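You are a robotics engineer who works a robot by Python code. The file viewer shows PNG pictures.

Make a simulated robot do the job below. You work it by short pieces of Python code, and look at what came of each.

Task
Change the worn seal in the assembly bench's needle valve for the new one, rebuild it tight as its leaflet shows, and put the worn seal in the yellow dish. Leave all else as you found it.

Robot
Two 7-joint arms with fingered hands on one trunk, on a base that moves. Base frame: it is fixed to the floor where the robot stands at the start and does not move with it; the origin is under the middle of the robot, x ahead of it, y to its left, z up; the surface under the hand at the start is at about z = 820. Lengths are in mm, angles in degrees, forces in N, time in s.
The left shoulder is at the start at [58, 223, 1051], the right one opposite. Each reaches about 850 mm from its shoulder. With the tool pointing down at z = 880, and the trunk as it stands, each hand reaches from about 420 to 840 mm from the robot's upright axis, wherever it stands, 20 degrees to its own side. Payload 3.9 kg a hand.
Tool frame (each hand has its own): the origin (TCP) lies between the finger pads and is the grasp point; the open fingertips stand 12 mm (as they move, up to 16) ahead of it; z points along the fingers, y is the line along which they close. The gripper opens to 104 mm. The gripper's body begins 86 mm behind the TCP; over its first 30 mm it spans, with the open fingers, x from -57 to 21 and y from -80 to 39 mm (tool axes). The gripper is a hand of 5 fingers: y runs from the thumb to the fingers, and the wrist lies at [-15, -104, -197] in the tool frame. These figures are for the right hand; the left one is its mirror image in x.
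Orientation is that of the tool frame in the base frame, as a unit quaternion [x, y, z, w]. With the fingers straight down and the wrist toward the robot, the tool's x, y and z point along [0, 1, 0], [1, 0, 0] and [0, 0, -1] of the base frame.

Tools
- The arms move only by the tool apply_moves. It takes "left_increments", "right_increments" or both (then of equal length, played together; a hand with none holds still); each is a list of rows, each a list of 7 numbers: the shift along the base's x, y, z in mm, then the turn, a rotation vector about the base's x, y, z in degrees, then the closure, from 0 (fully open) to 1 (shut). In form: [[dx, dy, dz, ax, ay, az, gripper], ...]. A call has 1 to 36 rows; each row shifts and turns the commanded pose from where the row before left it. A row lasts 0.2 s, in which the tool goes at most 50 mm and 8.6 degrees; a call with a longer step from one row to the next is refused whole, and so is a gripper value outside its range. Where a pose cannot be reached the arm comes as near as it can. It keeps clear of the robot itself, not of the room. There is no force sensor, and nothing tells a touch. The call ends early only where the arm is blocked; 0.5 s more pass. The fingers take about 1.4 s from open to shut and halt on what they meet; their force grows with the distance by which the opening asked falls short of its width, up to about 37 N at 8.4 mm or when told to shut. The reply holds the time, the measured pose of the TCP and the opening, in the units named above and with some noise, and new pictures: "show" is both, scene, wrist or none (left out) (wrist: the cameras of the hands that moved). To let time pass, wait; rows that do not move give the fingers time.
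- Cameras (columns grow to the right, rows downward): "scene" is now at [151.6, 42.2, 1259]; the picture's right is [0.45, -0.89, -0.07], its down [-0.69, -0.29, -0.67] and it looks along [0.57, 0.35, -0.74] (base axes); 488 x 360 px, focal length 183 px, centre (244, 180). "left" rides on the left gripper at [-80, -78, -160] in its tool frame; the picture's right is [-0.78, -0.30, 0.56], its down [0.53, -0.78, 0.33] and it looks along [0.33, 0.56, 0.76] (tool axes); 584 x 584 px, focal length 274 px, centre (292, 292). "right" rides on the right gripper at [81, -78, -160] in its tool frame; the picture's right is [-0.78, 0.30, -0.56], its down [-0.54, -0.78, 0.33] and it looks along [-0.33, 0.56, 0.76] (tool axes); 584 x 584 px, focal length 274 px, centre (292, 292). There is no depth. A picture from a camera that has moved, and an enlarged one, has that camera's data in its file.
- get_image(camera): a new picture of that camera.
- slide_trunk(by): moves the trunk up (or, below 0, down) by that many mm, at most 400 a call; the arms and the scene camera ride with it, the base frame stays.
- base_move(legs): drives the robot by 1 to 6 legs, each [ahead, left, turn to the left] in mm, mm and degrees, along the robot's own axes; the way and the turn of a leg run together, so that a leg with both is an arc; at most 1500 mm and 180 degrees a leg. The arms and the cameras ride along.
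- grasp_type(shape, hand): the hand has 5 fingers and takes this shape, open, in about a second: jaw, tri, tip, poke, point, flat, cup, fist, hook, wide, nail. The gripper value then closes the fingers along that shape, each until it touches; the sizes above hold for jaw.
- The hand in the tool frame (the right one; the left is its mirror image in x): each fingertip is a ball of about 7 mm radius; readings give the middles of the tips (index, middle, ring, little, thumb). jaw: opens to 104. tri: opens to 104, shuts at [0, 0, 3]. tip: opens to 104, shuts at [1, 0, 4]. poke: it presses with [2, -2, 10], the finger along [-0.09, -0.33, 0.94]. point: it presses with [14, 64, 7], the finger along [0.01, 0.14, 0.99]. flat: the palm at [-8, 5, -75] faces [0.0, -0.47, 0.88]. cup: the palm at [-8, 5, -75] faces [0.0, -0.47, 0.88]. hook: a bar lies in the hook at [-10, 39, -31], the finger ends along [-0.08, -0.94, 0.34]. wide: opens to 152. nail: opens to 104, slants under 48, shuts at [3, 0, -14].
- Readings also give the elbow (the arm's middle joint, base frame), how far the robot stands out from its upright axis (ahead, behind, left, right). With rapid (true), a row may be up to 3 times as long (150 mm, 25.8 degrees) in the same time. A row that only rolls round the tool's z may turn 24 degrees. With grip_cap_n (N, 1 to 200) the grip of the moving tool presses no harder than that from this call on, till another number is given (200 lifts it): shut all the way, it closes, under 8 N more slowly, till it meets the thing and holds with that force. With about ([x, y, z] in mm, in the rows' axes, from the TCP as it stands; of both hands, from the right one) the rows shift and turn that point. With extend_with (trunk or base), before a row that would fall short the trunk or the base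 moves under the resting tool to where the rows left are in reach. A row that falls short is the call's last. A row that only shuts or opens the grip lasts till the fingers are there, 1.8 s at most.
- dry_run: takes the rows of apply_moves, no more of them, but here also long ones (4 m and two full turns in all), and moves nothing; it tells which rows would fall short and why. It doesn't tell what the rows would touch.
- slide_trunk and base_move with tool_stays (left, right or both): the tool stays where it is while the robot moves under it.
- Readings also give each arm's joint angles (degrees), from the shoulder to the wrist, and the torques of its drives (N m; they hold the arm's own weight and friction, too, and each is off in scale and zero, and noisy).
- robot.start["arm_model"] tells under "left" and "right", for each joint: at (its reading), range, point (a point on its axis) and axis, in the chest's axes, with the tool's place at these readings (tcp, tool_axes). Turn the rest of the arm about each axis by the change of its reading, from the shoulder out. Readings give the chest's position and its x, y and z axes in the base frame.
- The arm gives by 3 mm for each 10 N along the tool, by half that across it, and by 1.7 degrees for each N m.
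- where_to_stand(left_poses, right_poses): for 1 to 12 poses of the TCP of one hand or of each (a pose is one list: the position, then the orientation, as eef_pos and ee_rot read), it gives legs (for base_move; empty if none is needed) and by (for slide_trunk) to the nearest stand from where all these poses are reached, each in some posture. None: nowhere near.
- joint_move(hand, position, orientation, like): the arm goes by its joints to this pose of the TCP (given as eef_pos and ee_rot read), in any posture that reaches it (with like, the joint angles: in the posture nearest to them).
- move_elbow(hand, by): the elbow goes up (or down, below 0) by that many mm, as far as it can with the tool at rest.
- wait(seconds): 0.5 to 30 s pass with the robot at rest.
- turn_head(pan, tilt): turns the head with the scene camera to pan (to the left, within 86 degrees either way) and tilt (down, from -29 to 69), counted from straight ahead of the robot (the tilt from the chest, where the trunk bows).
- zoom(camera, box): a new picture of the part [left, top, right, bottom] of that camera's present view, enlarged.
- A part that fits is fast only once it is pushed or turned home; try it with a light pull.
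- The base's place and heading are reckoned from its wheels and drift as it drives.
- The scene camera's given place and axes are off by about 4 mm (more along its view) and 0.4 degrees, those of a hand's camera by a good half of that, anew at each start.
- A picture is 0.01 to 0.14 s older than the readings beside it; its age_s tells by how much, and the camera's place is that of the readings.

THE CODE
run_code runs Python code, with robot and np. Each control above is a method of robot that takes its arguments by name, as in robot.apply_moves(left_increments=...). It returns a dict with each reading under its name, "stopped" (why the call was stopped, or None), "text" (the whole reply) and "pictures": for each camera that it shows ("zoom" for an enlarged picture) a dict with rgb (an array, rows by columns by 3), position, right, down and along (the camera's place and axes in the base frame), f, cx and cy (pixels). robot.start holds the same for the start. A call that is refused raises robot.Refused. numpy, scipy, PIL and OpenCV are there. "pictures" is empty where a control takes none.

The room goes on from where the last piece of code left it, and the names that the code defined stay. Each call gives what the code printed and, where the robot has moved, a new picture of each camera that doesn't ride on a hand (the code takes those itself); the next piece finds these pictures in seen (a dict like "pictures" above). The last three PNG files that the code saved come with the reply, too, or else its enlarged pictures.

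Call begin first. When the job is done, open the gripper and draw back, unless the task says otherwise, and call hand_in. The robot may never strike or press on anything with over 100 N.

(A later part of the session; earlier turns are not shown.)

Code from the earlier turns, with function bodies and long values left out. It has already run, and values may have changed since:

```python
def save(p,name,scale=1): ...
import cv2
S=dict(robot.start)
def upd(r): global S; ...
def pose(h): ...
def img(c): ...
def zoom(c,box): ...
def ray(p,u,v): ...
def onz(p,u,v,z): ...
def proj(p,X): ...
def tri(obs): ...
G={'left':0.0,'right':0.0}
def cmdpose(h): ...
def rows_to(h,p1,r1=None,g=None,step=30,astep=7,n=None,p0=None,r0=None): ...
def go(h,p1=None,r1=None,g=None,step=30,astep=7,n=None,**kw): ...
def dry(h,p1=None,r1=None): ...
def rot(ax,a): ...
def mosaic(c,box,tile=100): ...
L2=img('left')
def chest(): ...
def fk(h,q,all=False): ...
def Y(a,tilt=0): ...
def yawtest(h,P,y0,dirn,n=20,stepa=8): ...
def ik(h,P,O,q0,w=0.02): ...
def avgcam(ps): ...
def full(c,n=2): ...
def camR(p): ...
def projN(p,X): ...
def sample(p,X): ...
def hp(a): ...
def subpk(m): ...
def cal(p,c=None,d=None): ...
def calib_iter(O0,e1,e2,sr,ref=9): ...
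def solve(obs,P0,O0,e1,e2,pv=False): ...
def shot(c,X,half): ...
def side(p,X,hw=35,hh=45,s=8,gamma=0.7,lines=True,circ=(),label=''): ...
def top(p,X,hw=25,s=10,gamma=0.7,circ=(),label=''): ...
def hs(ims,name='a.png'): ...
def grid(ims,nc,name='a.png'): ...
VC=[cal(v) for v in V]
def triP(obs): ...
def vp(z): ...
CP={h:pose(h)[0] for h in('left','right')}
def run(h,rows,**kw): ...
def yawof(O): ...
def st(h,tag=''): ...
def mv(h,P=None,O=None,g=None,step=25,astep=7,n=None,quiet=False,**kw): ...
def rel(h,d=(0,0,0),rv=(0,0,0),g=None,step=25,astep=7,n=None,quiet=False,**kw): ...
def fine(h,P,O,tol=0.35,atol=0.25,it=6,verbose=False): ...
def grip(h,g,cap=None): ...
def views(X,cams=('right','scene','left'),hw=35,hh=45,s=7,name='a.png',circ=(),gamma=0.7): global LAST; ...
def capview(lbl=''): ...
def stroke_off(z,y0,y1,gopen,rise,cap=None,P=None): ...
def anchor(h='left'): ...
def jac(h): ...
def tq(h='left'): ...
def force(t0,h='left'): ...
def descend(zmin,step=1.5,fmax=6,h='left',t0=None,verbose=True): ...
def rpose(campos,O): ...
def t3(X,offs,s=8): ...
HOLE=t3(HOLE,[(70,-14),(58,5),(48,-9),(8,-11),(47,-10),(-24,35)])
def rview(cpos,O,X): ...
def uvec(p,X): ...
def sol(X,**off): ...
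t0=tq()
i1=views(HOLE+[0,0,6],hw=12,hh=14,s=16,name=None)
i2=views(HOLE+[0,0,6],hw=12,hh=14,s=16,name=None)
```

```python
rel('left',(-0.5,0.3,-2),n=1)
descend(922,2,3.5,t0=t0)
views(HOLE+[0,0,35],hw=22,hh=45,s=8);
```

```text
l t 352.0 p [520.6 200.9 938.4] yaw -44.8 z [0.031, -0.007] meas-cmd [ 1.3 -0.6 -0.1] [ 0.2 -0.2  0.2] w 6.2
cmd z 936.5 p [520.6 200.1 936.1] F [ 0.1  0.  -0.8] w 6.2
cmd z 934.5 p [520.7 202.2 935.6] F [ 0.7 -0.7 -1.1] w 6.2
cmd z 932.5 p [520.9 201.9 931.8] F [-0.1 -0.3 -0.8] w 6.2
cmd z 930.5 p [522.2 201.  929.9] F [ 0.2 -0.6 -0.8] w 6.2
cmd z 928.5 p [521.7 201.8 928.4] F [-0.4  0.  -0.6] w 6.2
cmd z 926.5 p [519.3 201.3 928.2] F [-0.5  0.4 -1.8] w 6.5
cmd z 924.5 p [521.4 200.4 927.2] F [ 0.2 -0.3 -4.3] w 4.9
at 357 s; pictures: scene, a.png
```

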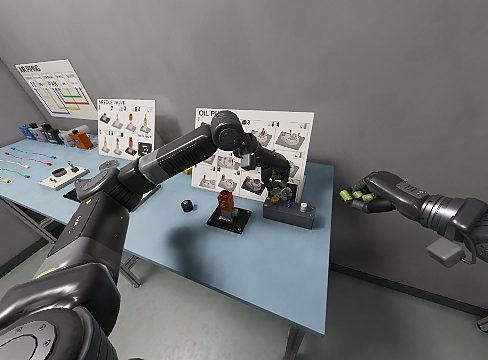

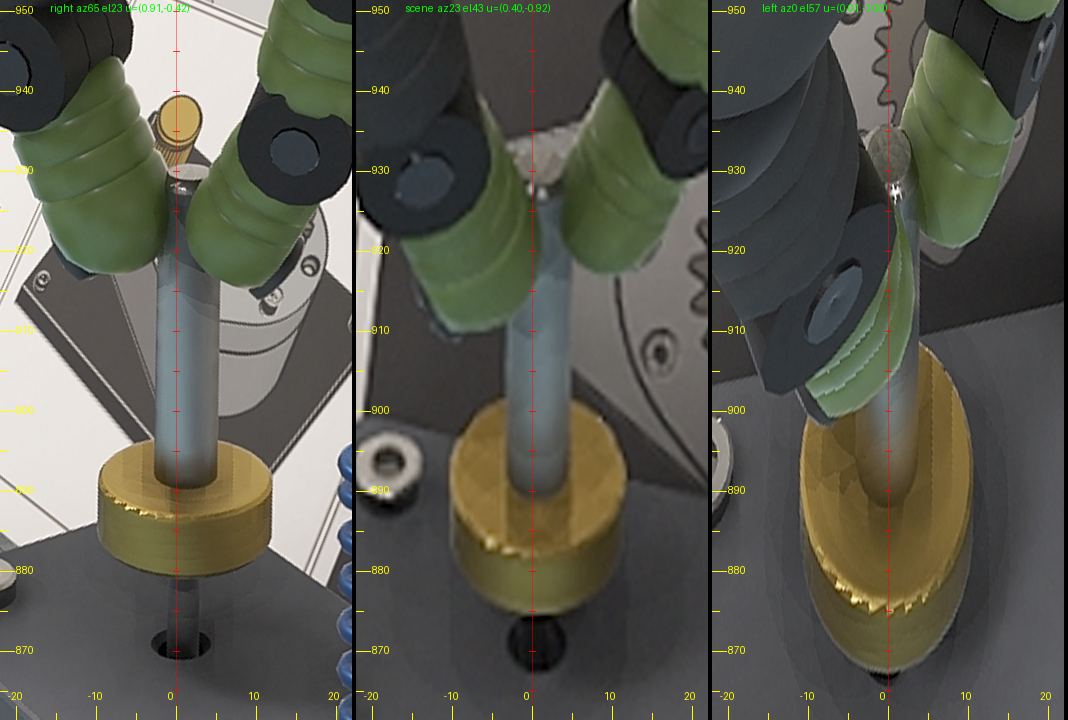

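```python
rel('left',(0,0,2),quiet=True)
grip('left',0.75)
rel('left',(0,0,30),step=6); i0=views(HOLE+[0,0,35],('right',),hw=31,hh=31,s=8,name=None)
rel('left',(0,0,50)); anchor()
mv('left',[500,300,1010],Y(-81))
upd(robot.grasp_type(shape='tri',hand='left')); G['left']=0
mv('left',vp(1010)+[60,-60,0],Y(-81),g=0.4)
p=shot('left',vp(915),40); print(p['position'])
hs([top(p,vp(922.8),31,8,circ=[14,11]),top(p,vp(895),15.5,16,gamma=0.45,circ=[8])]+i0)
```

```text
grip 0.75 w 25.8 [[0.4, 19.5, 4.2], [9.9, -3.6, -48.4], [0.3, -20.7, 2.4]]
 l t 360.5 p [520.  201.3 957.5] yaw -45.0 z [0.031, -0.007] meas-cmd [ 0.7 -0.2  1. ] [ 0.2 -0.2  0. ] w 25.8
 l t 361.4 p [ 518.6  201.  1006.5] yaw -44.8 z [0.029, -0.007] meas-cmd [-0.7 -0.5  0. ] [ 0.1 -0.1  0.2] w 25.8
 l t 363.1 p [ 499.7  298.9 1008.3] yaw -80.9 z [-0.004, -0.002] meas-cmd [-0.3 -1.1 -1.7] [-0.1  0.2  0.1] w 25.8
 l t 365.1 p [ 502.7  265.4 1010.8] yaw -80.8 z [-0.004, -0.0] meas-cmd [1.5 1.5 0.8] [-0.   0.2  0.2] w 63.6
[ 413.4  330.1 1170.5]
at 365 s; pictures: scene, a.png
```

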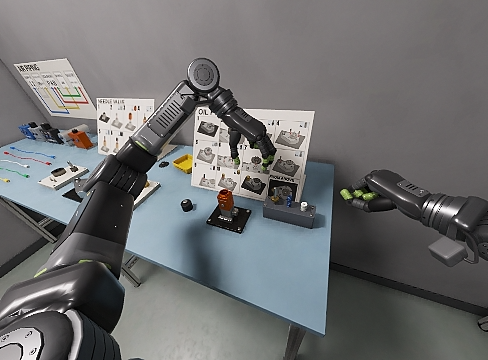

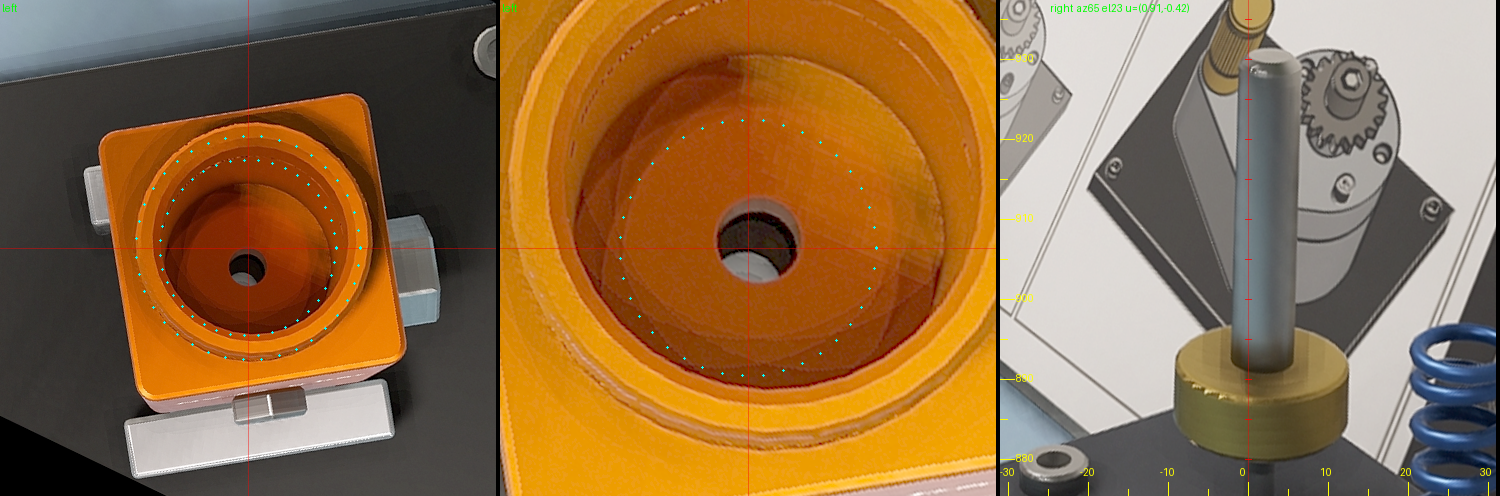

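```python
A0=8.6
mv('left',vp(975),Y(A0-90),g=0.42)
mv('left',vp(917.5),Y(A0-90),step=8)
p,_=pose('left'); e=vp(917)-p
if np.linalg.norm(e[:2])>1.2: rel('left',0.7*e)
i1=views(vp(905),hw=35,hh=35,s=7,name=None)
grip('left',1.0,cap=25); st('left'); t0=tq(); print(t0)
for k in range(4):
    rel('left',(0,0,0),(0,0,5),astep=2.5); print(tq(),[S['left_fingertips'][i] for i in (0,1,4)])
i2=views(vp(905),hw=35,hh=35,s=7,name=None)
grid(i1+i2,3)
```

```text
l t 366.6 p [442.5 322.9 973.8] yaw -81.3 z [-0.002, -0.002] meas-cmd [ 1.3 -1.  -1.2] [-0.1  0.1  0.1] w 60.8
 l t 368.5 p [444.  325.3 916.8] yaw -81.3 z [-0.004, -0.002] meas-cmd [ 2.8  1.4 -0.7] [-0.1  0.2  0.1] w 60.8
 l t 369.1 p [440.  324.  917.3] yaw -81.3 z [-0.002, -0.002] meas-cmd [ 0.7  1.1 -0.3] [-0.1  0.1  0.1] w 60.8
grip 1.0 w 24.7 [[-9.2, 19.6, 3.8], [8.0, 20.9, 4.5], [-0.2, -22.5, 3.0]]
 l t 371.2 p [440.1 323.1 916.1] yaw -81.4 z [0.0, -0.002] meas-cmd [ 0.8  0.2 -1.5] [-0.1 -0.   0. ] w 24.7
[13.6  6.   5.9 -0.   0.2  0.2  0.1]
 l t 372.0 p [439.2 322.7 916.7] yaw -76.9 z [-0.004, -0.004] meas-cmd [-0.1 -0.2 -0.9] [-0.3  0.2 -0.5] w 23.7
[14.2  7.   6.6 -0.7 -0.1  0.9  0.1] [[-9.2, 19.6, 3.8], [8.0, 20.9, 4.5], [2.3, -21.7, 3.1]]
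 l t 373.0 p [439.4 322.6 916.7] yaw -71.9 z [-0.005, -0.005] meas-cmd [ 0.1 -0.3 -0.9] [-0.3  0.3 -0.5] w 22.5
[13.2  7.7  6.5 -0.4 -0.2  0.8  0.1] [[-9.8, 18.9, 4.1], [7.1, 21.1, 3.5], [3.2, -21.8, 3.4]]
 l t 373.7 p [438.8 322.6 916.8] yaw -67.4 z [-0.001, -0.004] meas-cmd [-0.5 -0.3 -0.8] [-0.2  0.1 -1. ] w 22.8
[12.8  7.8  6.4 -1.5 -0.4  0.8  0.2] [[-9.8, 18.9, 4.1], [8.4, 22.0, 4.5], [4.4, -22.2, 2.4]]
 l t 375.2 p [443.6 324.3 916.6] yaw -61.3 z [0.006, -0.0] meas-cmd [ 4.3  1.4 -1. ] [-0.  -0.4  0.1] w 22.8
[12.   7.4  5.4  1.4  0.7 -0.6  0.2] [[-8.4, 21.7, 4.8], [8.4, 17.8, 4.6], [-6.4, -22.9, 2.8]]
at 375 s; pictures: scene, a.png
```

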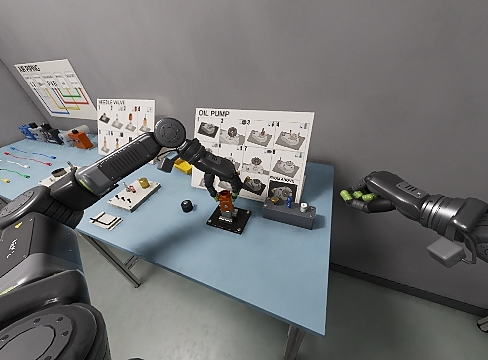

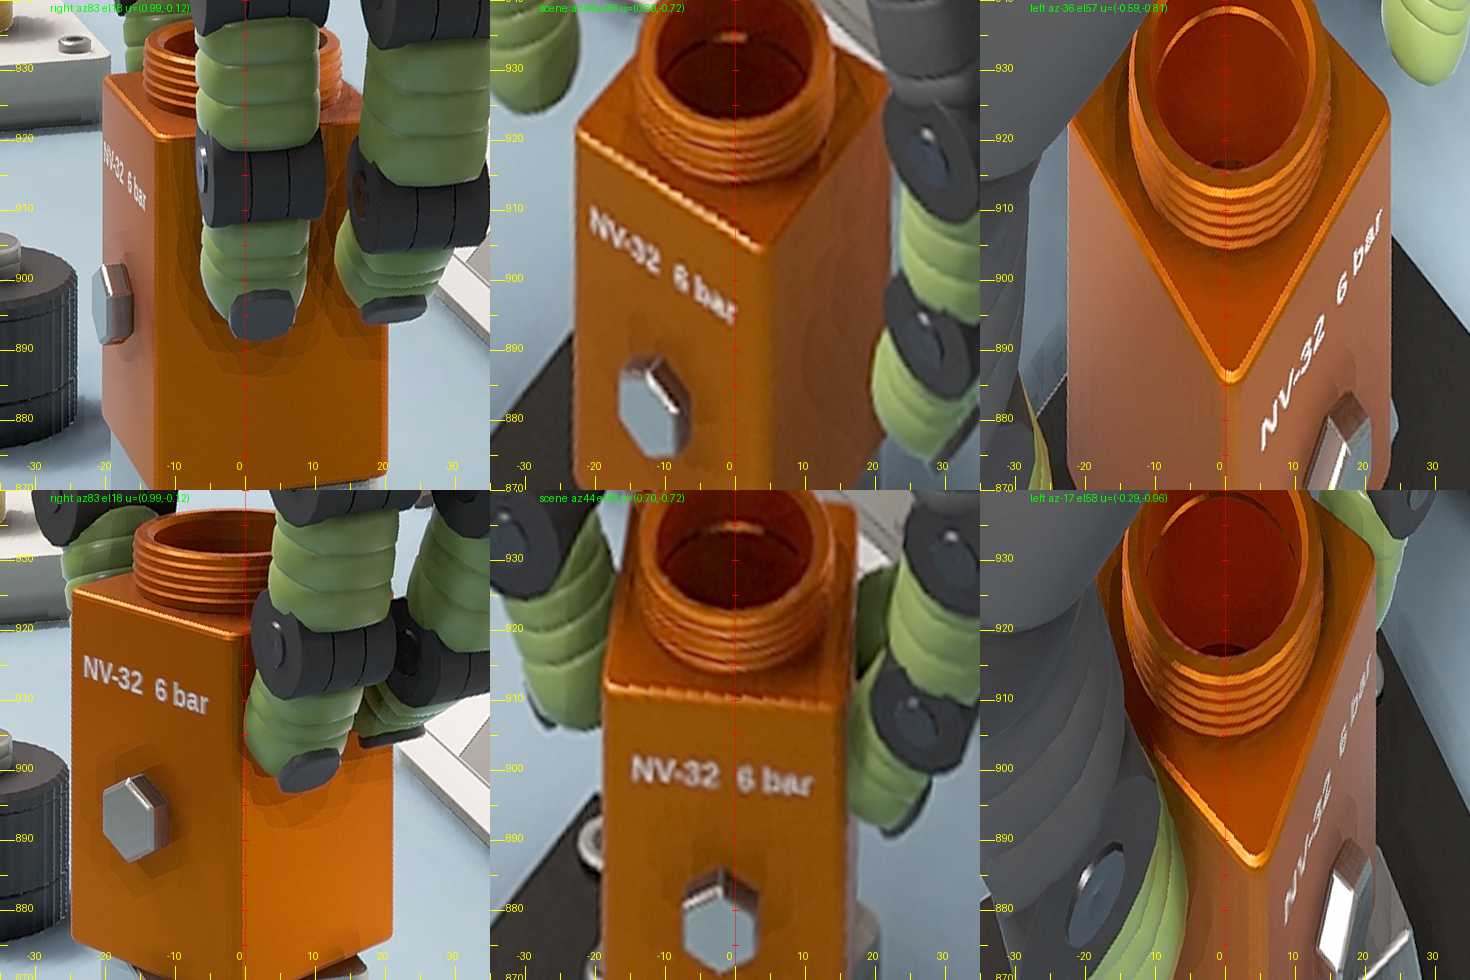

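```python
def bview(lbl=''): return side(shot('right',vp(895),50),vp(895),30,42,6,label=lbl)
run('left',[[0]*6+[0.42]])
mv('left',vp(917.5)+[-1.2,-0.3,0],Y(A0-90+30))
grip('left',1.0,cap=14)
rel('left',(0,0,0.3),(0,0,60),astep=6); btot=90; print(tq())
ims=[bview('90')]
BI=np.array([-1.0,-0.2,0.5])
stroke_off(917.5,A0-90,A0,0.40,0.45,cap=14); btot+=90; print(tq())
ims.append(bview('180'))
hs(ims)
```

```text
l t 377.8 p [441.2 324.5 917.5] yaw -51.4 z [-0.003, 0.001] meas-cmd [1.2 0.9 0. ] [0.1 0.1 0. ] w 60.1
grip 1.0 w 27.9 [[-9.5, 21.3, 4.3], [7.8, 22.2, 4.7], [0.8, -21.6, 2.3]]
 l t 382.6 p [441.6 324.5 917.2] yaw 8.9 z [0.002, -0.001] meas-cmd [ 1.6  0.9 -0.6] [-0.1 -0.1  0.3] w 28.5
[ 8.7  3.4  4.4  0.7 -0.1  0.4  0.2]
 l t 387.4 p [440.5 325.4 917.4] yaw -81.6 z [0.0, -0.004] meas-cmd [ 0.3  1.7 -0.6] [-0.2 -0.  -0.2] w 61.5
grip 1.0 w 31.4 [[-9.3, 22.6, 4.1], [7.7, 23.6, 2.3], [0.5, -22.4, 1.4]]
 l t 393.1 p [441.2 324.8 917.2] yaw 8.9 z [-0.004, 0.001] meas-cmd [ 1.   1.1 -1.2] [0.1 0.2 0.3] w 30.8
[11.6  3.3  5.3 -0.1 -0.6  0.5  0.2]
at 393 s; pictures: scene, a.png
```

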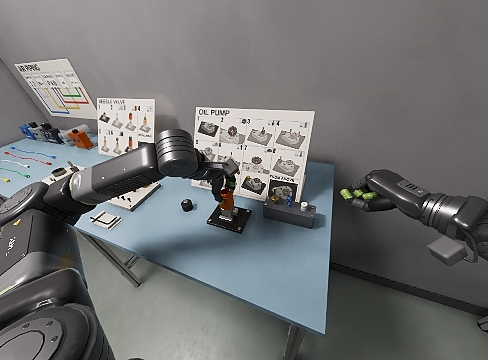

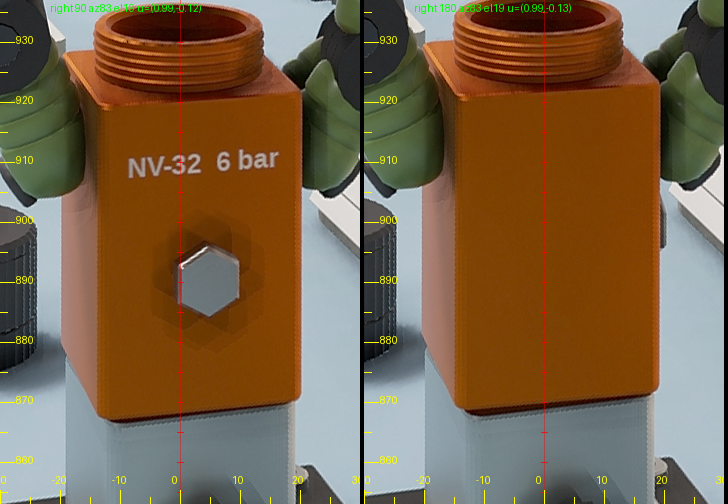

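```python
ims=[]
while btot<720:
    r=stroke_off(917.5+btot/360*1.75,A0-90,A0,0.40,0.45,cap=14); btot+=90
    if btot%180==0: ims.append(bview(str(btot)))
t0=tq(); rel('left',(0,0,4)); print(force(t0)); ims.append(bview('pull'))
hs(ims)
```

```text
l t 397.9 p [441.6 325.1 916.9] yaw -81.5 z [0.002, -0.004] meas-cmd [ 1.4  1.4 -2. ] [-0.2 -0.1 -0.1] w 61.6
grip 1.0 w 29.5 [[-7.8, 20.5, 4.5], [8.6, 21.9, 3.5], [0.1, -22.4, 2.4]]
 l t 403.6 p [441.4 325.3 918.5] yaw 8.5 z [0.0, -0.003] meas-cmd [ 1.2  1.6 -0.8] [-0.2 -0.  -0.1] w 28.0
 l t 408.4 p [442.6 323.9 917. ] yaw -81.3 z [0.0, -0.002] meas-cmd [ 2.4  0.2 -2.3] [-0.1 -0.   0.1] w 62.6
grip 1.0 w 30.4 [[-7.3, 19.7, 4.1], [9.0, 21.9, 3.7], [-0.1, -23.0, 1.9]]
 l t 414.1 p [441.5 324.4 916.8] yaw 8.8 z [0.002, -0.004] meas-cmd [ 1.3  0.7 -3. ] [-0.2 -0.1  0.2] w 29.6
 l t 419.1 p [441.5 324.9 917. ] yaw -81.2 z [0.004, -0.004] meas-cmd [ 1.3  1.2 -2.8] [-0.2 -0.2  0.2] w 60.4
grip 1.0 w 31.8 [[-9.5, 21.0, 3.6], [7.9, 23.8, 3.8], [-0.1, -22.6, 2.1]]
 l t 424.7 p [440.6 325.9 916.1] yaw 8.9 z [-0.0, 0.006] meas-cmd [ 0.4  2.2 -4.1] [0.3 0.  0.3] w 30.9
 l t 429.4 p [441.5 324.  917.3] yaw -81.5 z [-0.0, 0.002] meas-cmd [ 1.3  0.3 -2.9] [ 0.1  0.  -0.1] w 62.2
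grip 1.0 w 28.5 [[-8.9, 21.1, 4.4], [9.3, 23.6, 3.9], [-0.1, -22.3, 3.1]]
 l t 435.6 p [441.8 324.3 917.8] yaw 8.8 z [0.003, 0.003] meas-cmd [ 1.6  0.6 -2.8] [ 0.2 -0.1  0.2] w 26.9
 l t 440.4 p [440.5 326.  916.7] yaw -81.2 z [0.0, -0.002] meas-cmd [ 0.3  2.3 -3.9] [-0.1 -0.   0.2] w 63.1
grip 1.0 w 30.0 [[-8.7, 22.8, 4.2], [8.7, 23.7, 3.9], [0.4, -21.4, 3.0]]
 l t 446.0 p [440.1 325.9 916.5] yaw 8.9 z [0.003, 0.0] meas-cmd [-0.1  2.2 -4.6] [ 0.  -0.2  0.3] w 28.9
 l t 450.5 p [442.7 324.7 918.5] yaw -81.2 z [-0.002, -0.006] meas-cmd [ 2.5  1.  -2.6] [-0.4  0.1  0.2] w 62.6
grip 1.0 w 27.2 [[-8.9, 19.5, 4.4], [10.2, 21.7, 5.1], [0.6, -23.5, 2.3]]
 l t 456.2 p [441.8 325.4 917.4] yaw 9.0 z [0.004, 0.002] meas-cmd [ 1.6  1.7 -4.1] [ 0.1 -0.2  0.4] w 27.2
 l t 456.7 p [442.  325.3 917.8] yaw 8.9 z [-0.002, 0.001] meas-cmd [ 1.8  1.6 -7.7] [0.1 0.1 0.3] w 28.2
[0.6 0.1 6.5]
at 457 s; pictures: scene, a.png
```

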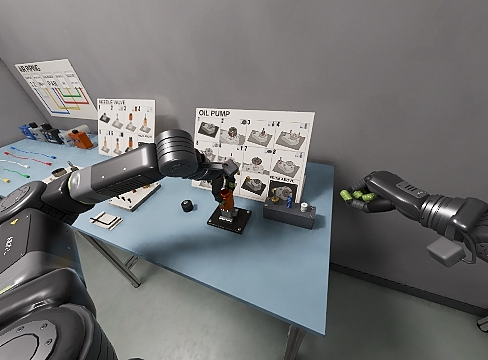

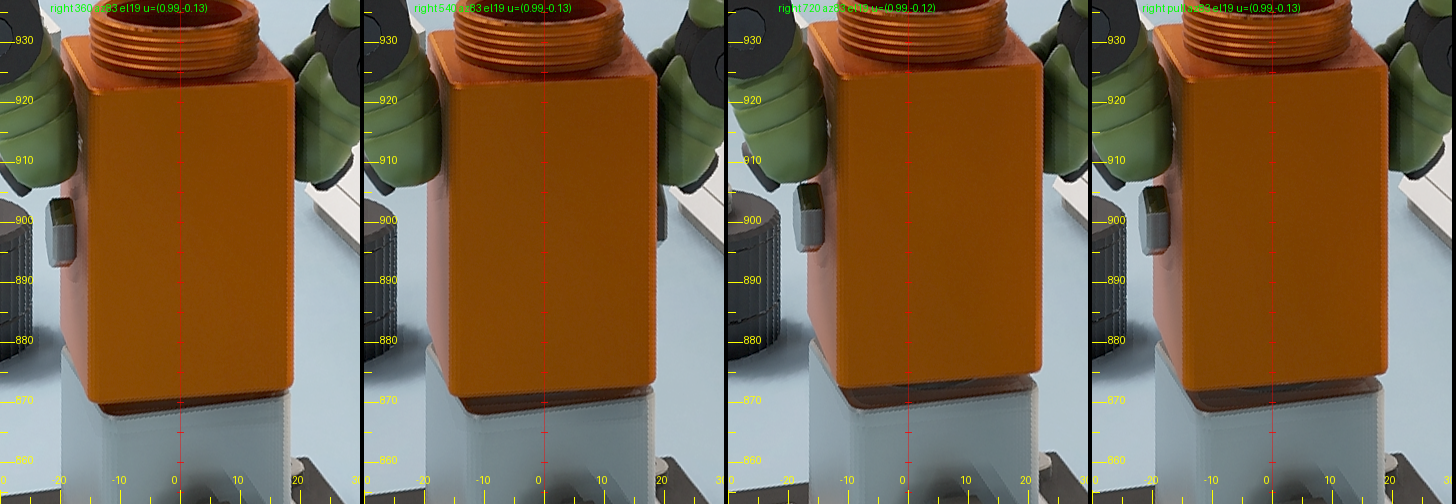

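```python
def stroke(z,y0,y1,gopen,rise,cap,astep=6):
    run('left',[[0]*6+[gopen]])
    mv('left',np.r_[CP['left'][:2],CP['left'][2]],Y(y0),astep=8,quiet=True)
    anchor(); mv('left',vp(z)+[-0.3,0.2,0],Y(y0))
    grip('left',1.0,cap)
    rel('left',(0,0,rise),(0,0,y1-y0),astep=astep)
ims=[]
for k in range(6):
    rel('left',(0,0,-3),quiet=True)
    stroke(918+btot/360*1.75,A0-90,A0,0.40,0.45,14); btot+=90
    t0=tq(); z0=pose('left')[0][2]; rel('left',(0,0,4.5)); F=force(t0); print(btot,F); ims.append(bview('pull %d'%btot))
    if F[2]<3: break
hs(ims[-5:])
```

```text
l t 462.6 p [439.2 325.9 922.2] yaw -81.2 z [-0.004, -0.0] meas-cmd [-1.7  1.8  0.7] [-0.   0.2  0.2] w 62.6
grip 1.0 w 27.3 [[-8.7, 20.4, 4.3], [9.8, 21.8, 4.3], [-0.2, -21.7, 3.4]]
 l t 468.3 p [441.1 323.1 922.9] yaw 8.9 z [-0.002, -0.006] meas-cmd [ 0.2 -1.   0.9] [-0.3  0.1  0.3] w 27.1
 l t 468.8 p [442.3 325.7 923.1] yaw 8.6 z [-0.005, -0.006] meas-cmd [ 1.4  1.6 -3.4] [-0.3  0.3 -0. ] w 26.6
810 [-2.3  0.5  7. ]
 l t 474.4 p [440.9 322.6 921.4] yaw -81.4 z [-0.004, 0.004] meas-cmd [-0.  -1.5 -0.5] [0.2 0.2 0. ] w 63.3
grip 1.0 w 30.3 [[-7.8, 19.8, 4.0], [8.6, 22.9, 4.5], [0.0, -23.0, 2.7]]
 l t 480.2 p [442.  323.4 922.2] yaw 8.9 z [0.002, -0.004] meas-cmd [ 1.1 -0.7 -0.2] [-0.2 -0.1  0.3] w 27.3
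 l t 480.8 p [440.9 323.4 922.3] yaw 9.1 z [-0.003, -0.003] meas-cmd [-0.  -0.7 -4.6] [-0.2  0.1  0.5] w 26.9
900 [-0.6 -0.   4.4]
 l t 486.6 p [440.6 324.5 922.8] yaw -81.2 z [-0.002, 0.002] meas-cmd [-0.3  0.4  0.4] [0.1 0.1 0.2] w 62.4
grip 1.0 w 28.6 [[-9.5, 21.1, 4.1], [9.0, 21.8, 2.9], [-0.6, -21.8, 2.8]]
 l t 492.4 p [440.8 323.2 923.4] yaw 8.9 z [0.006, 0.0] meas-cmd [-0.1 -0.9  0.6] [ 0.  -0.3  0.3] w 27.0
 l t 492.9 p [440.5 323.1 924. ] yaw 8.9 z [-0.0, 0.003] meas-cmd [-0.4 -1.  -3.3] [0.2 0.  0.3] w 26.6
990 [-1.3  0.1  7. ]
 l t 498.5 p [441.4 324.4 923.1] yaw -81.3 z [-0.0, 0.004] meas-cmd [0.5 0.3 0.3] [0.2 0.  0.1] w 62.8
grip 1.0 w 28.9 [[-9.4, 21.3, 4.0], [9.4, 23.4, 3.4], [-0.1, -22.6, 3.3]]
 l t 504.0 p [440.5 324.7 923.6] yaw 8.3 z [-0.005, -0.006] meas-cmd [-0.4  0.6  0.3] [-0.3  0.3 -0.2] w 27.3
 l t 504.5 p [440.2 325.9 925.1] yaw 8.8 z [-0.011, -0.007] meas-cmd [-0.7  1.8 -2.7] [-0.4  0.6  0.2] w 27.3
1080 [-1.5  0.3  6. ]
 l t 510.4 p [442.9 323.6 922.7] yaw -81.4 z [-0.006, -0.004] meas-cmd [ 2.  -0.5 -0.5] [-0.3  0.3  0. ] w 63.5
grip 1.0 w 27.8 [[-9.1, 20.3, 3.9], [9.1, 20.7, 3.9], [-0.1, -23.0, 3.6]]
 l t 516.3 p [441.7 325.7 922.6] yaw 8.8 z [-0.002, -0.009] meas-cmd [ 0.8  1.6 -1.1] [-0.5  0.1  0.2] w 27.8
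 l t 516.8 p [441.5 325.7 926.4] yaw 8.6 z [-0.002, -0.009] meas-cmd [ 0.6  1.6 -1.8] [-0.5  0.1 -0. ] w 27.8
1170 [-2.2  1.5  3.5]
 l t 522.3 p [441.5 324.4 924.4] yaw -81.2 z [-0.004, -0.0] meas-cmd [0.6 0.3 0.7] [-0.   0.2  0.2] w 63.9
grip 1.0 w 28.2 [[-8.1, 19.5, 4.2], [9.3, 21.1, 3.6], [0.3, -23.1, 2.1]]
 l t 528.3 p [440.3 323.6 924.7] yaw 8.8 z [-0.004, -0.005] meas-cmd [-0.6 -0.5  0.6] [-0.3  0.2  0.2] w 27.3
 l t 528.9 p [440.9 323.3 929.9] yaw 8.8 z [-0.005, -0.003] meas-cmd [-0.  -0.8  1.3] [-0.2  0.3  0.2] w 27.3
1260 [-0.3  0.   1.4]
at 529 s; pictures: scene, a.png
```

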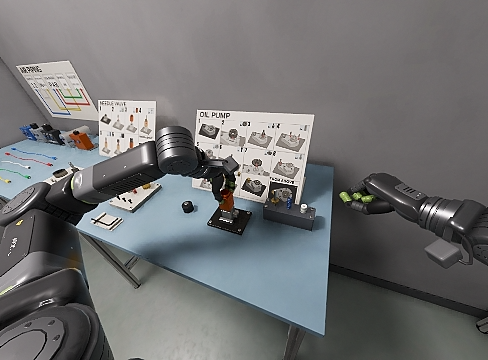

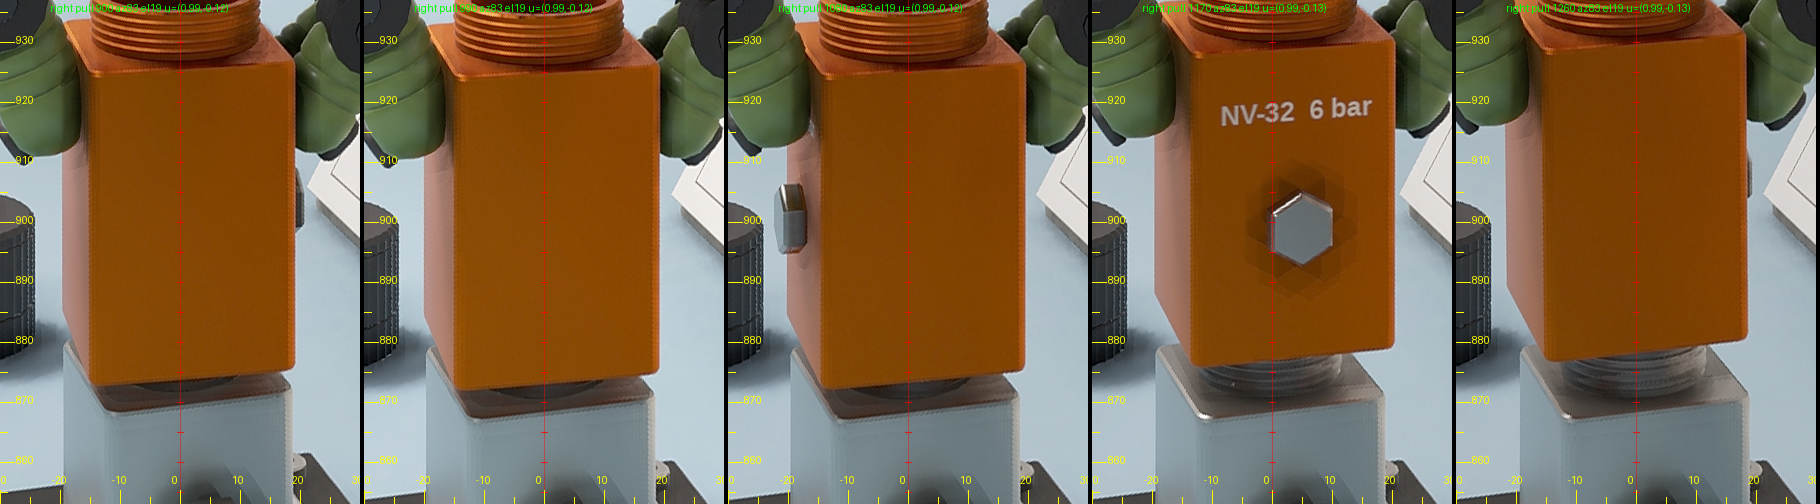

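```python
t0=tq()
rel('left',(0,0,12),step=3); print(force(t0))
rel('left',(0,0,28),step=4); print(force(t0))
views(vp(895),hw=28,hh=38,s=8);
```

```text
l t 529.9 p [441.5 324.3 939.5] yaw 8.8 z [-0.005, -0.003] meas-cmd [ 0.6  0.2 -1.1] [-0.2  0.3  0.2] w 28.2
[ 0.  -0.  -0.1]
 l t 531.6 p [440.3 323.3 968.9] yaw 8.8 z [-0.005, -0.003] meas-cmd [-0.6 -0.8  0.3] [-0.2  0.3  0.2] w 27.2
[ 0.4 -0.3 -0.3]
at 532 s; pictures: scene, a.png
```

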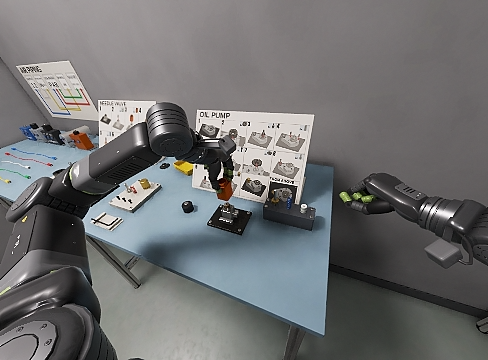

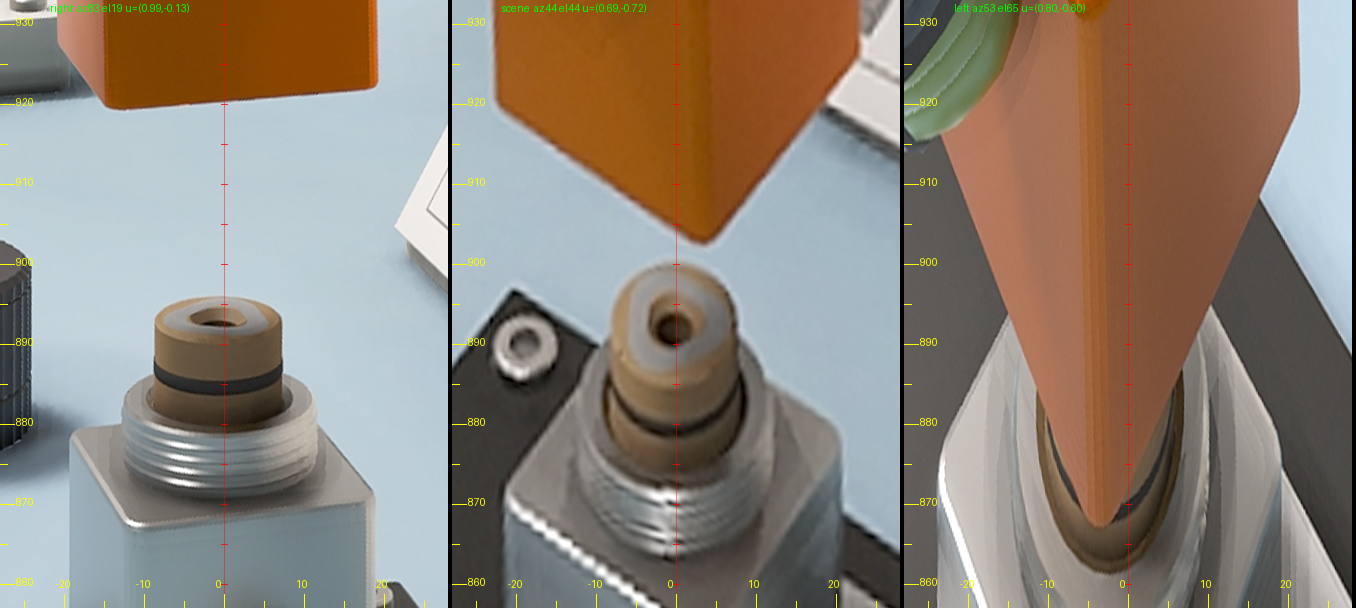

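```python
BXY=np.array([335,385.])
anchor()
mv('left',np.r_[BXY,970],Y(A0),step=18)
mv('left',np.r_[BXY,872],Y(A0),step=15)
print(S['left_joint angles'],S['left_elbow'])
descend(858,1.5,4.5)
views(np.r_[BXY,850],('scene','left'),hw=35,hh=45,s=6);
```

```text
l t 533.8 p [337.5 386.  970.1] yaw 8.8 z [-0.003, -0.003] meas-cmd [2.5 1.  0.1] [-0.2  0.1  0.2] w 26.6
 l t 535.7 p [335.  384.2 870.4] yaw 8.8 z [0.0, -0.003] meas-cmd [ 0.  -0.8 -1.6] [-0.2 -0.   0.2] w 26.7
[77.1, 110.4, -68.6, 143.7, 66.1, -58.7, 52.7] [-30.8, 537.1, 1096.6]
cmd z 869.0 p [336.3 384.5 868.3] F [-1.  -0.3  1.1] w 26.7
cmd z 867.5 p [337.  385.3 867.6] F [-0.  -0.3  0.3] w 26.7
cmd z 866.0 p [335.3 386.5 866.6] F [-0.4 -0.5  0.7] w 26.7
cmd z 864.5 p [335.2 384.8 865.1] F [-1.5  0.2  1.5] w 26.7
cmd z 863.0 p [335.4 384.8 864.7] F [-1.7 -0.3  0.8] w 26.7
cmd z 861.5 p [336.1 385.  864.2] F [-0.2  0.4 -3.6] w 27.0
cmd z 860.0 p [336.3 385.  863.8] F [ 0.2  0.2 -5.6] w 27.6
at 540 s; pictures: scene, a.png
```

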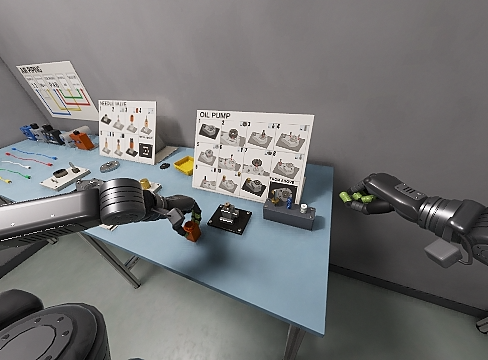

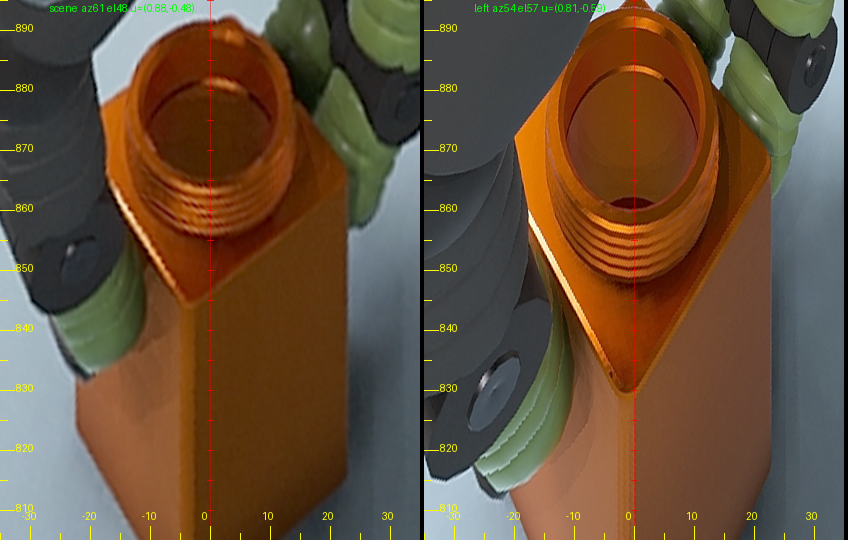

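```python
rel('left',(0,0,2.5),quiet=True); BON_PUT=pose('left')
grip('left',0.42)
rel('left',(0,0,50),step=10); rel('left',(0,0,40)); anchor()
upd(robot.grasp_type(shape='tip',hand='left')); G['left']=0
mv('left',vp(950),Y(-45),g=0.68)
mv('left',vp(905)+[-0.6,0,0],Y(-45),step=10)
mv('left',vp(894.5)+[-0.6,0,0],Y(-45),step=3)
grip('left',0.75)
views(vp(890),hw=25,hh=22,s=12);
```

```text
grip 0.42 w 61.1 [[-8.7, 37.0, 4.6], [8.6, 37.3, 5.3], [-0.1, -37.9, 2.8]]
 l t 544.1 p [332.9 386.  913.2] yaw 8.8 z [0.0, 0.0] meas-cmd [-2.1  1.   0.7] [0.  0.  0.2] w 61.1
 l t 545.1 p [335.4 383.4 953.8] yaw 8.8 z [0.0, 0.0] meas-cmd [ 0.4 -1.6  1.3] [0.  0.  0.2] w 61.1
 l t 548.3 p [442.1 327.1 948.7] yaw -44.8 z [0.0, 0.0] meas-cmd [ 0.9  3.2 -1.3] [0.  0.  0.2] w 28.0
 l t 549.7 p [439.1 326.  904.1] yaw -44.8 z [0.001, -0.002] meas-cmd [-1.5  2.1 -0.9] [-0.1 -0.   0.2] w 28.7
 l t 550.7 p [440.2 327.1 894.3] yaw -44.8 z [0.001, -0.002] meas-cmd [-0.4  3.2 -0.2] [-0.1 -0.   0.2] w 28.7
grip 0.75 w 26.5 [[-1.5, 15.9, 3.0], [8.6, -4.5, -48.5], [-1.2, -15.6, 1.9]]
at 552 s; pictures: scene, a.png
```

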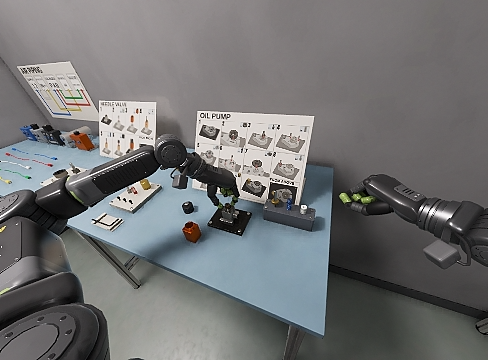

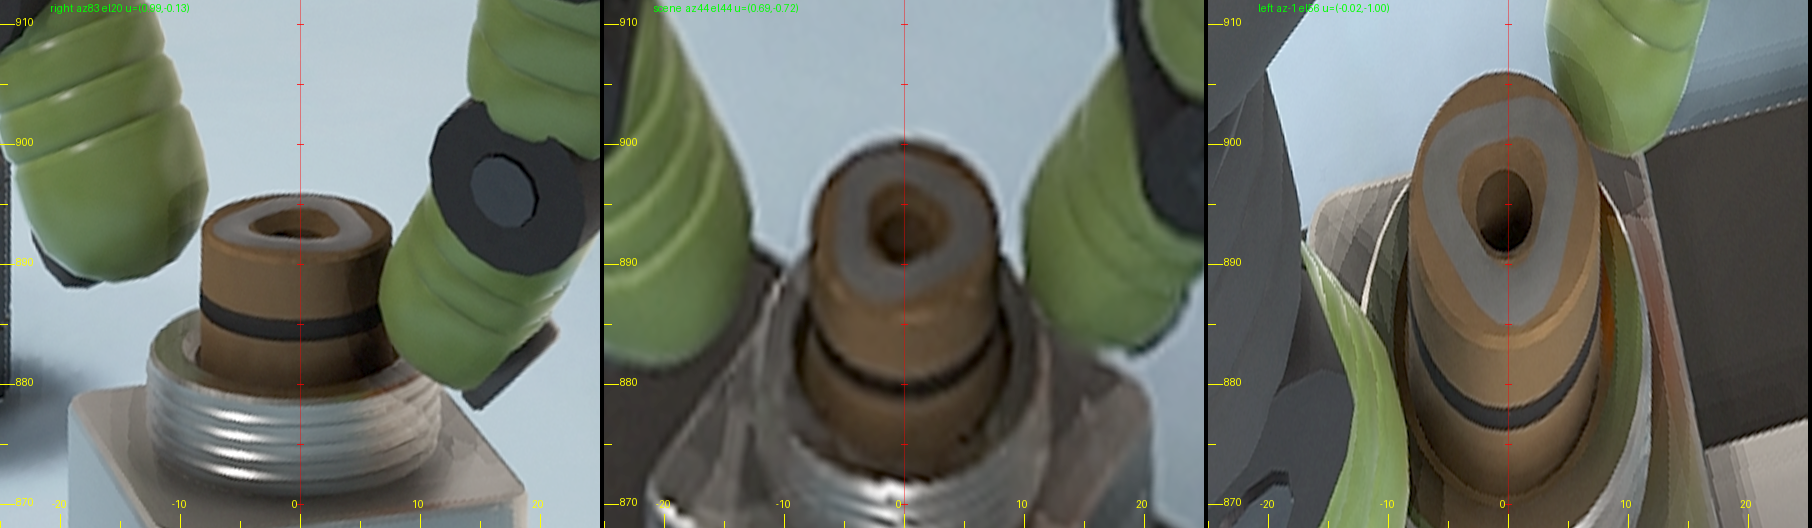

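```python
rel('left',(0,-1.7,-1.0))
i1=views(vp(890),hw=22,hh=20,s=10,name=None)
grip('left',1.0,cap=12); st('left'); t0=tq()
for k in range(3):
    rel('left',(0,0,3),n=2); print(force(t0))
i2=views(vp(893),hw=22,hh=20,s=10,name=None)
grid(i1+i2,3)
```

```text
l t 552.1 p [440.4 324.8 893.7] yaw -44.8 z [0.001, -0.002] meas-cmd [-0.2  2.6  0.2] [-0.1 -0.   0.2] w 26.5
grip 1.0 w 13.4 [[-1.6, 13.1, 5.0], [8.2, -2.6, -52.9], [0.0, -12.0, 2.2]]
 l t 553.6 p [440.2 324.9 893.6] yaw -44.8 z [0.001, -0.002] meas-cmd [-0.4  2.7  0.1] [-0.1 -0.   0.2] w 13.4
 l t 554.6 p [441.  322.9 895.7] yaw -44.8 z [0.001, -0.002] meas-cmd [ 0.4  0.7 -0.8] [-0.1 -0.   0.2] w 13.0
[-0.3  0.5  0.7]
 l t 555.3 p [440.2 325.3 897.9] yaw -44.8 z [0.001, -0.002] meas-cmd [-0.4  3.1 -1.6] [-0.1 -0.   0.2] w 13.0
[-0.2  0.2  0.7]
 l t 556.2 p [441.  323.3 902.2] yaw -44.8 z [0.001, -0.002] meas-cmd [ 0.4  1.1 -0.3] [-0.1 -0.   0.2] w 13.0
[-0.7  0.9  1.5]
at 556 s; pictures: scene, a.png
```

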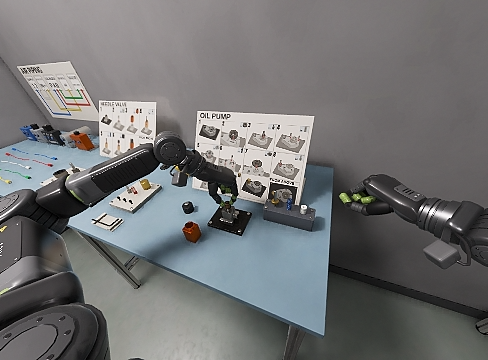

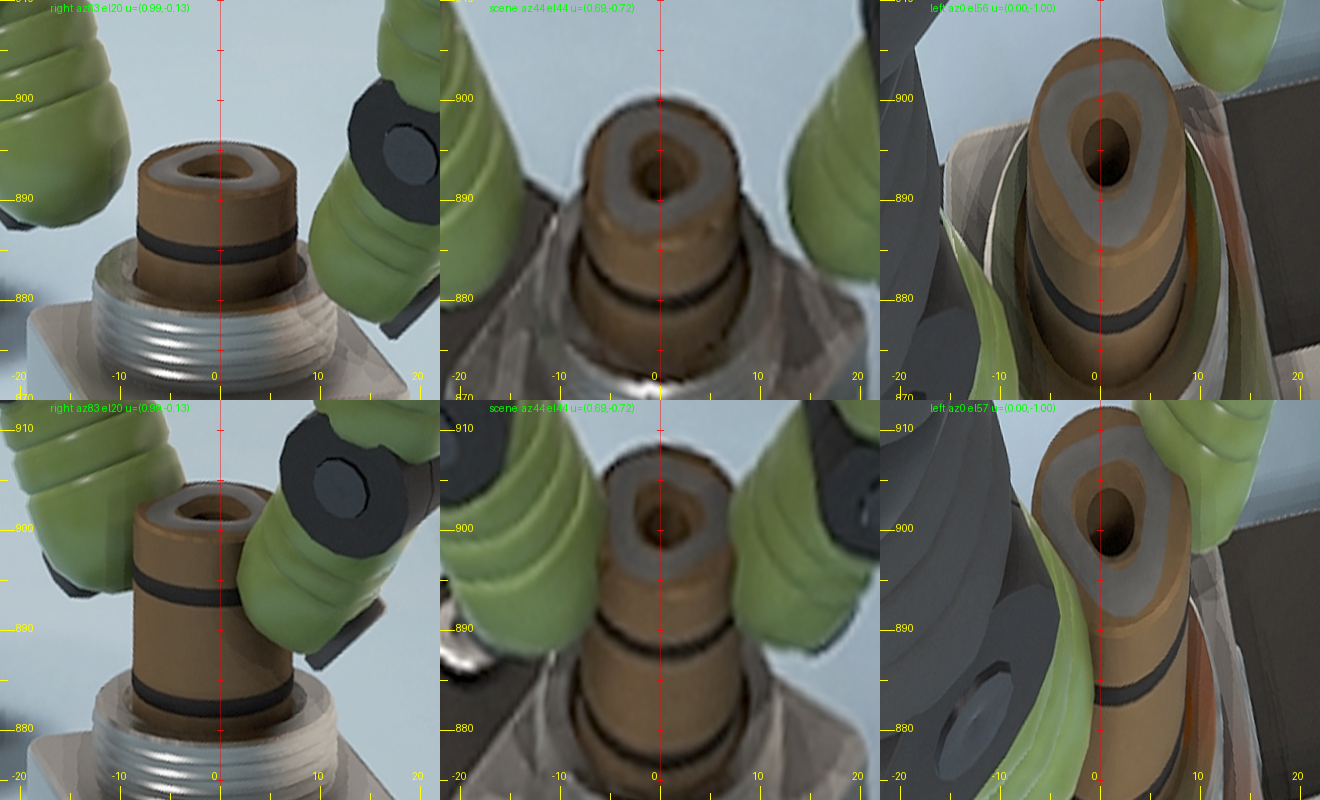

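```python
rel('left',(0,0,15),step=3); rel('left',(0,0,70),step=15); anchor()
L2c=cal(L2,'left')
DC=np.array([610,670,845.])
hs([top(p,DC,90,3) for p in (L2c,VC[10],VC[2])])
for P,O in [([590,668,850],Y(10,20)),([590,668,850],Y(10,30)),([590,668,850],Y(20,15)),([590,668,850],Y(25,25))]:
    rows=rows_to('left',[470,620,1000],O,n=4); rows+=rows_to('left',P,O,n=4,p0=np.array([470,620,1000.]),r0=O)
    print(robot.dry_run(left_increments=rows)['text'][:330]); print('cam',np.array(P)+O.apply([-80,-78,-160]),'wrist',np.array(P)+O.apply([15,-104,-197]))
```

```text
l t 557.6 p [441.  324.4 916.2] yaw -44.8 z [0.001, -0.002] meas-cmd [ 0.4  2.2 -1.3] [-0.1 -0.   0.2] w 13.0
 l t 559.2 p [441.6 325.9 987.6] yaw -44.8 z [0.001, -0.002] meas-cmd [1.  3.7 0.1] [-0.1 -0.   0.2] w 13.2
every row is in reach
left fingertips at the last pose, as now bent (base frame): [[603.0, 668.0, 850.0], [566.0, 671.0, 904.0], [558.0, 686.0, 909.0], [555.0, 698.0, 913.0], [579.0, 664.0, 842.0]]
cam [477.8 567.  973.7] wrist [424.8 654.1 999.5]
every row is in reach
left fingertips at the last pose, as now bent (base frame): [[602.0, 668.0, 852.0], [557.0, 669.0, 899.0], [549.0, 685.0, 903.0], [544.0, 696.0, 907.0], [581.0, 664.0, 840.0]]
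cam [458.6 563.6 949.6] wrist [401.7 650.  968.6]
every row is in reach
left fingertips at the last pose, as now bent (base frame): [[602.0, 670.0, 849.0], [570.0, 668.0, 906.0], [560.0, 683.0, 911.0], [555.0, 693.0, 916.0], [579.0, 662.0, 843.0]]
cam [507.6 552.9 984.4] wrist [ 442.6  630.3 1013.4]
every row is in reach
left fingertips at the last pose, as now bent (base frame): [[602.0, 671.0, 851.0], [562.0, 662.0, 902.0], [550.0, 676.0, 906.0], [543.0, 686.0, 911.0], [581.0, 662.0, 841.0]]
cam [498.5 537.  962. ] wrist [422.8 606.6 984.6]
at 559 s; pictures: scene, a.png
```

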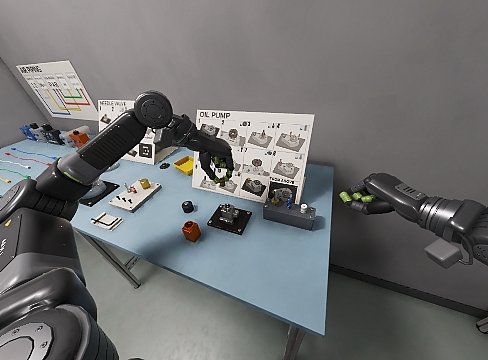

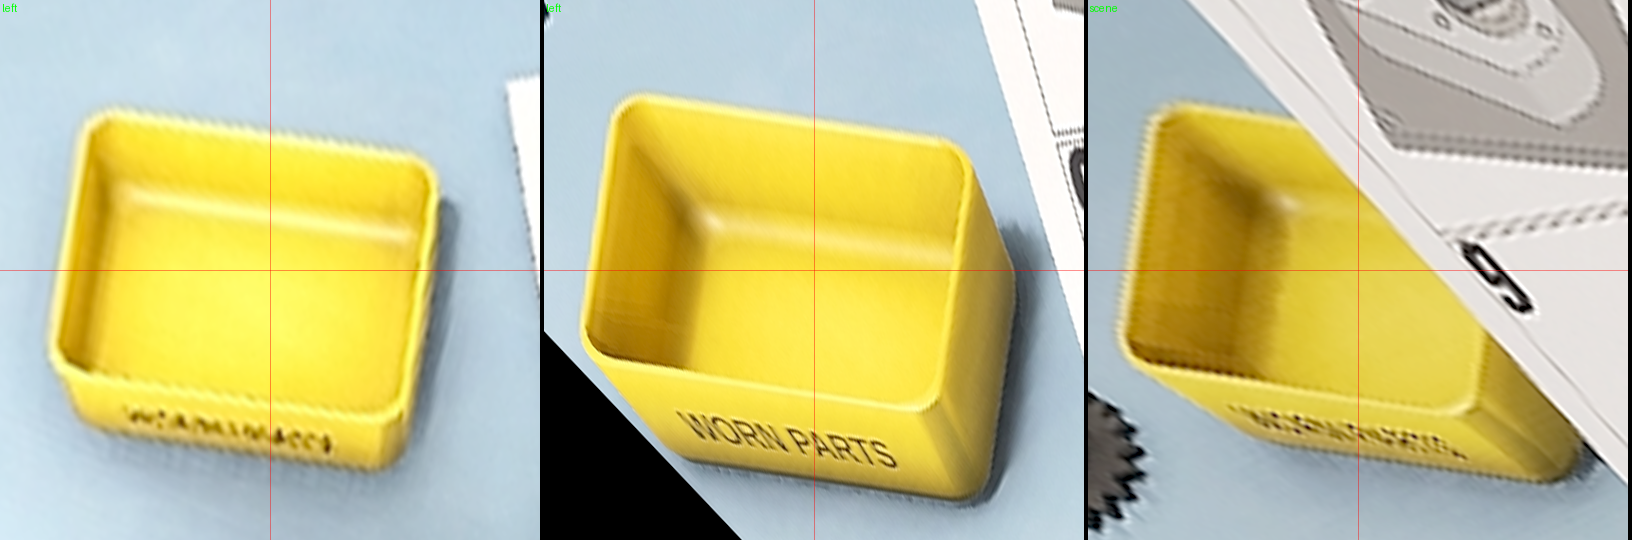

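```python
PD=np.array([618,675,848.]); OD=Y(10,15); W1=np.array([470,640,1000.])
rows=rows_to('left',W1,OD,n=4); rows+=rows_to('left',[605,675,910],OD,n=4,p0=W1,r0=OD)+rows_to('left',PD,OD,n=2,p0=np.array([605,675,910.]),r0=OD)
r=robot.dry_run(left_increments=rows); print(r['text'][:400])
if 'every row' in r['text']:
    mv('left',[430,500,1000],Y(-15,8),step=22); mv('left',W1,OD,step=22); mv('left',[612,675,905],OD,step=18)
    print(S['left_joint angles'],S['left_elbow'])
    save(img('left'),'l.png',1.3); save(shot('scene',[600,660,880],110),'a.png',1.5)
```

```text
every row is in reach
left fingertips at the last pose, as now bent (base frame): [[631.0, 675.0, 847.0], [599.0, 679.0, 904.0], [592.0, 695.0, 909.0], [589.0, 706.0, 914.0], [607.0, 671.0, 841.0]]
 l t 561.3 p [430.8 499.5 998.5] yaw -15.3 z [0.134, -0.031] meas-cmd [ 0.8 -0.5 -1.5] [ 0.3  0.  -0.3] w 13.2
 l t 563.3 p [470.5 638.8 998.9] yaw 9.7 z [0.251, 0.048] meas-cmd [ 0.5 -1.2 -1.1] [ 0.2  0.3 -0.2] w 13.2
 l t 565.8 p [611.5 673.5 903.7] yaw 9.7 z [0.249, 0.049] meas-cmd [-0.5 -1.5 -1.3] [ 0.3  0.3 -0.2] w 13.2
[81.8, 67.6, -54.8, 47.0, 86.5, -49.2, -18.9] [191.4, 520.8, 1027.9]
at 566 s; pictures: scene, l.png, a.png
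```

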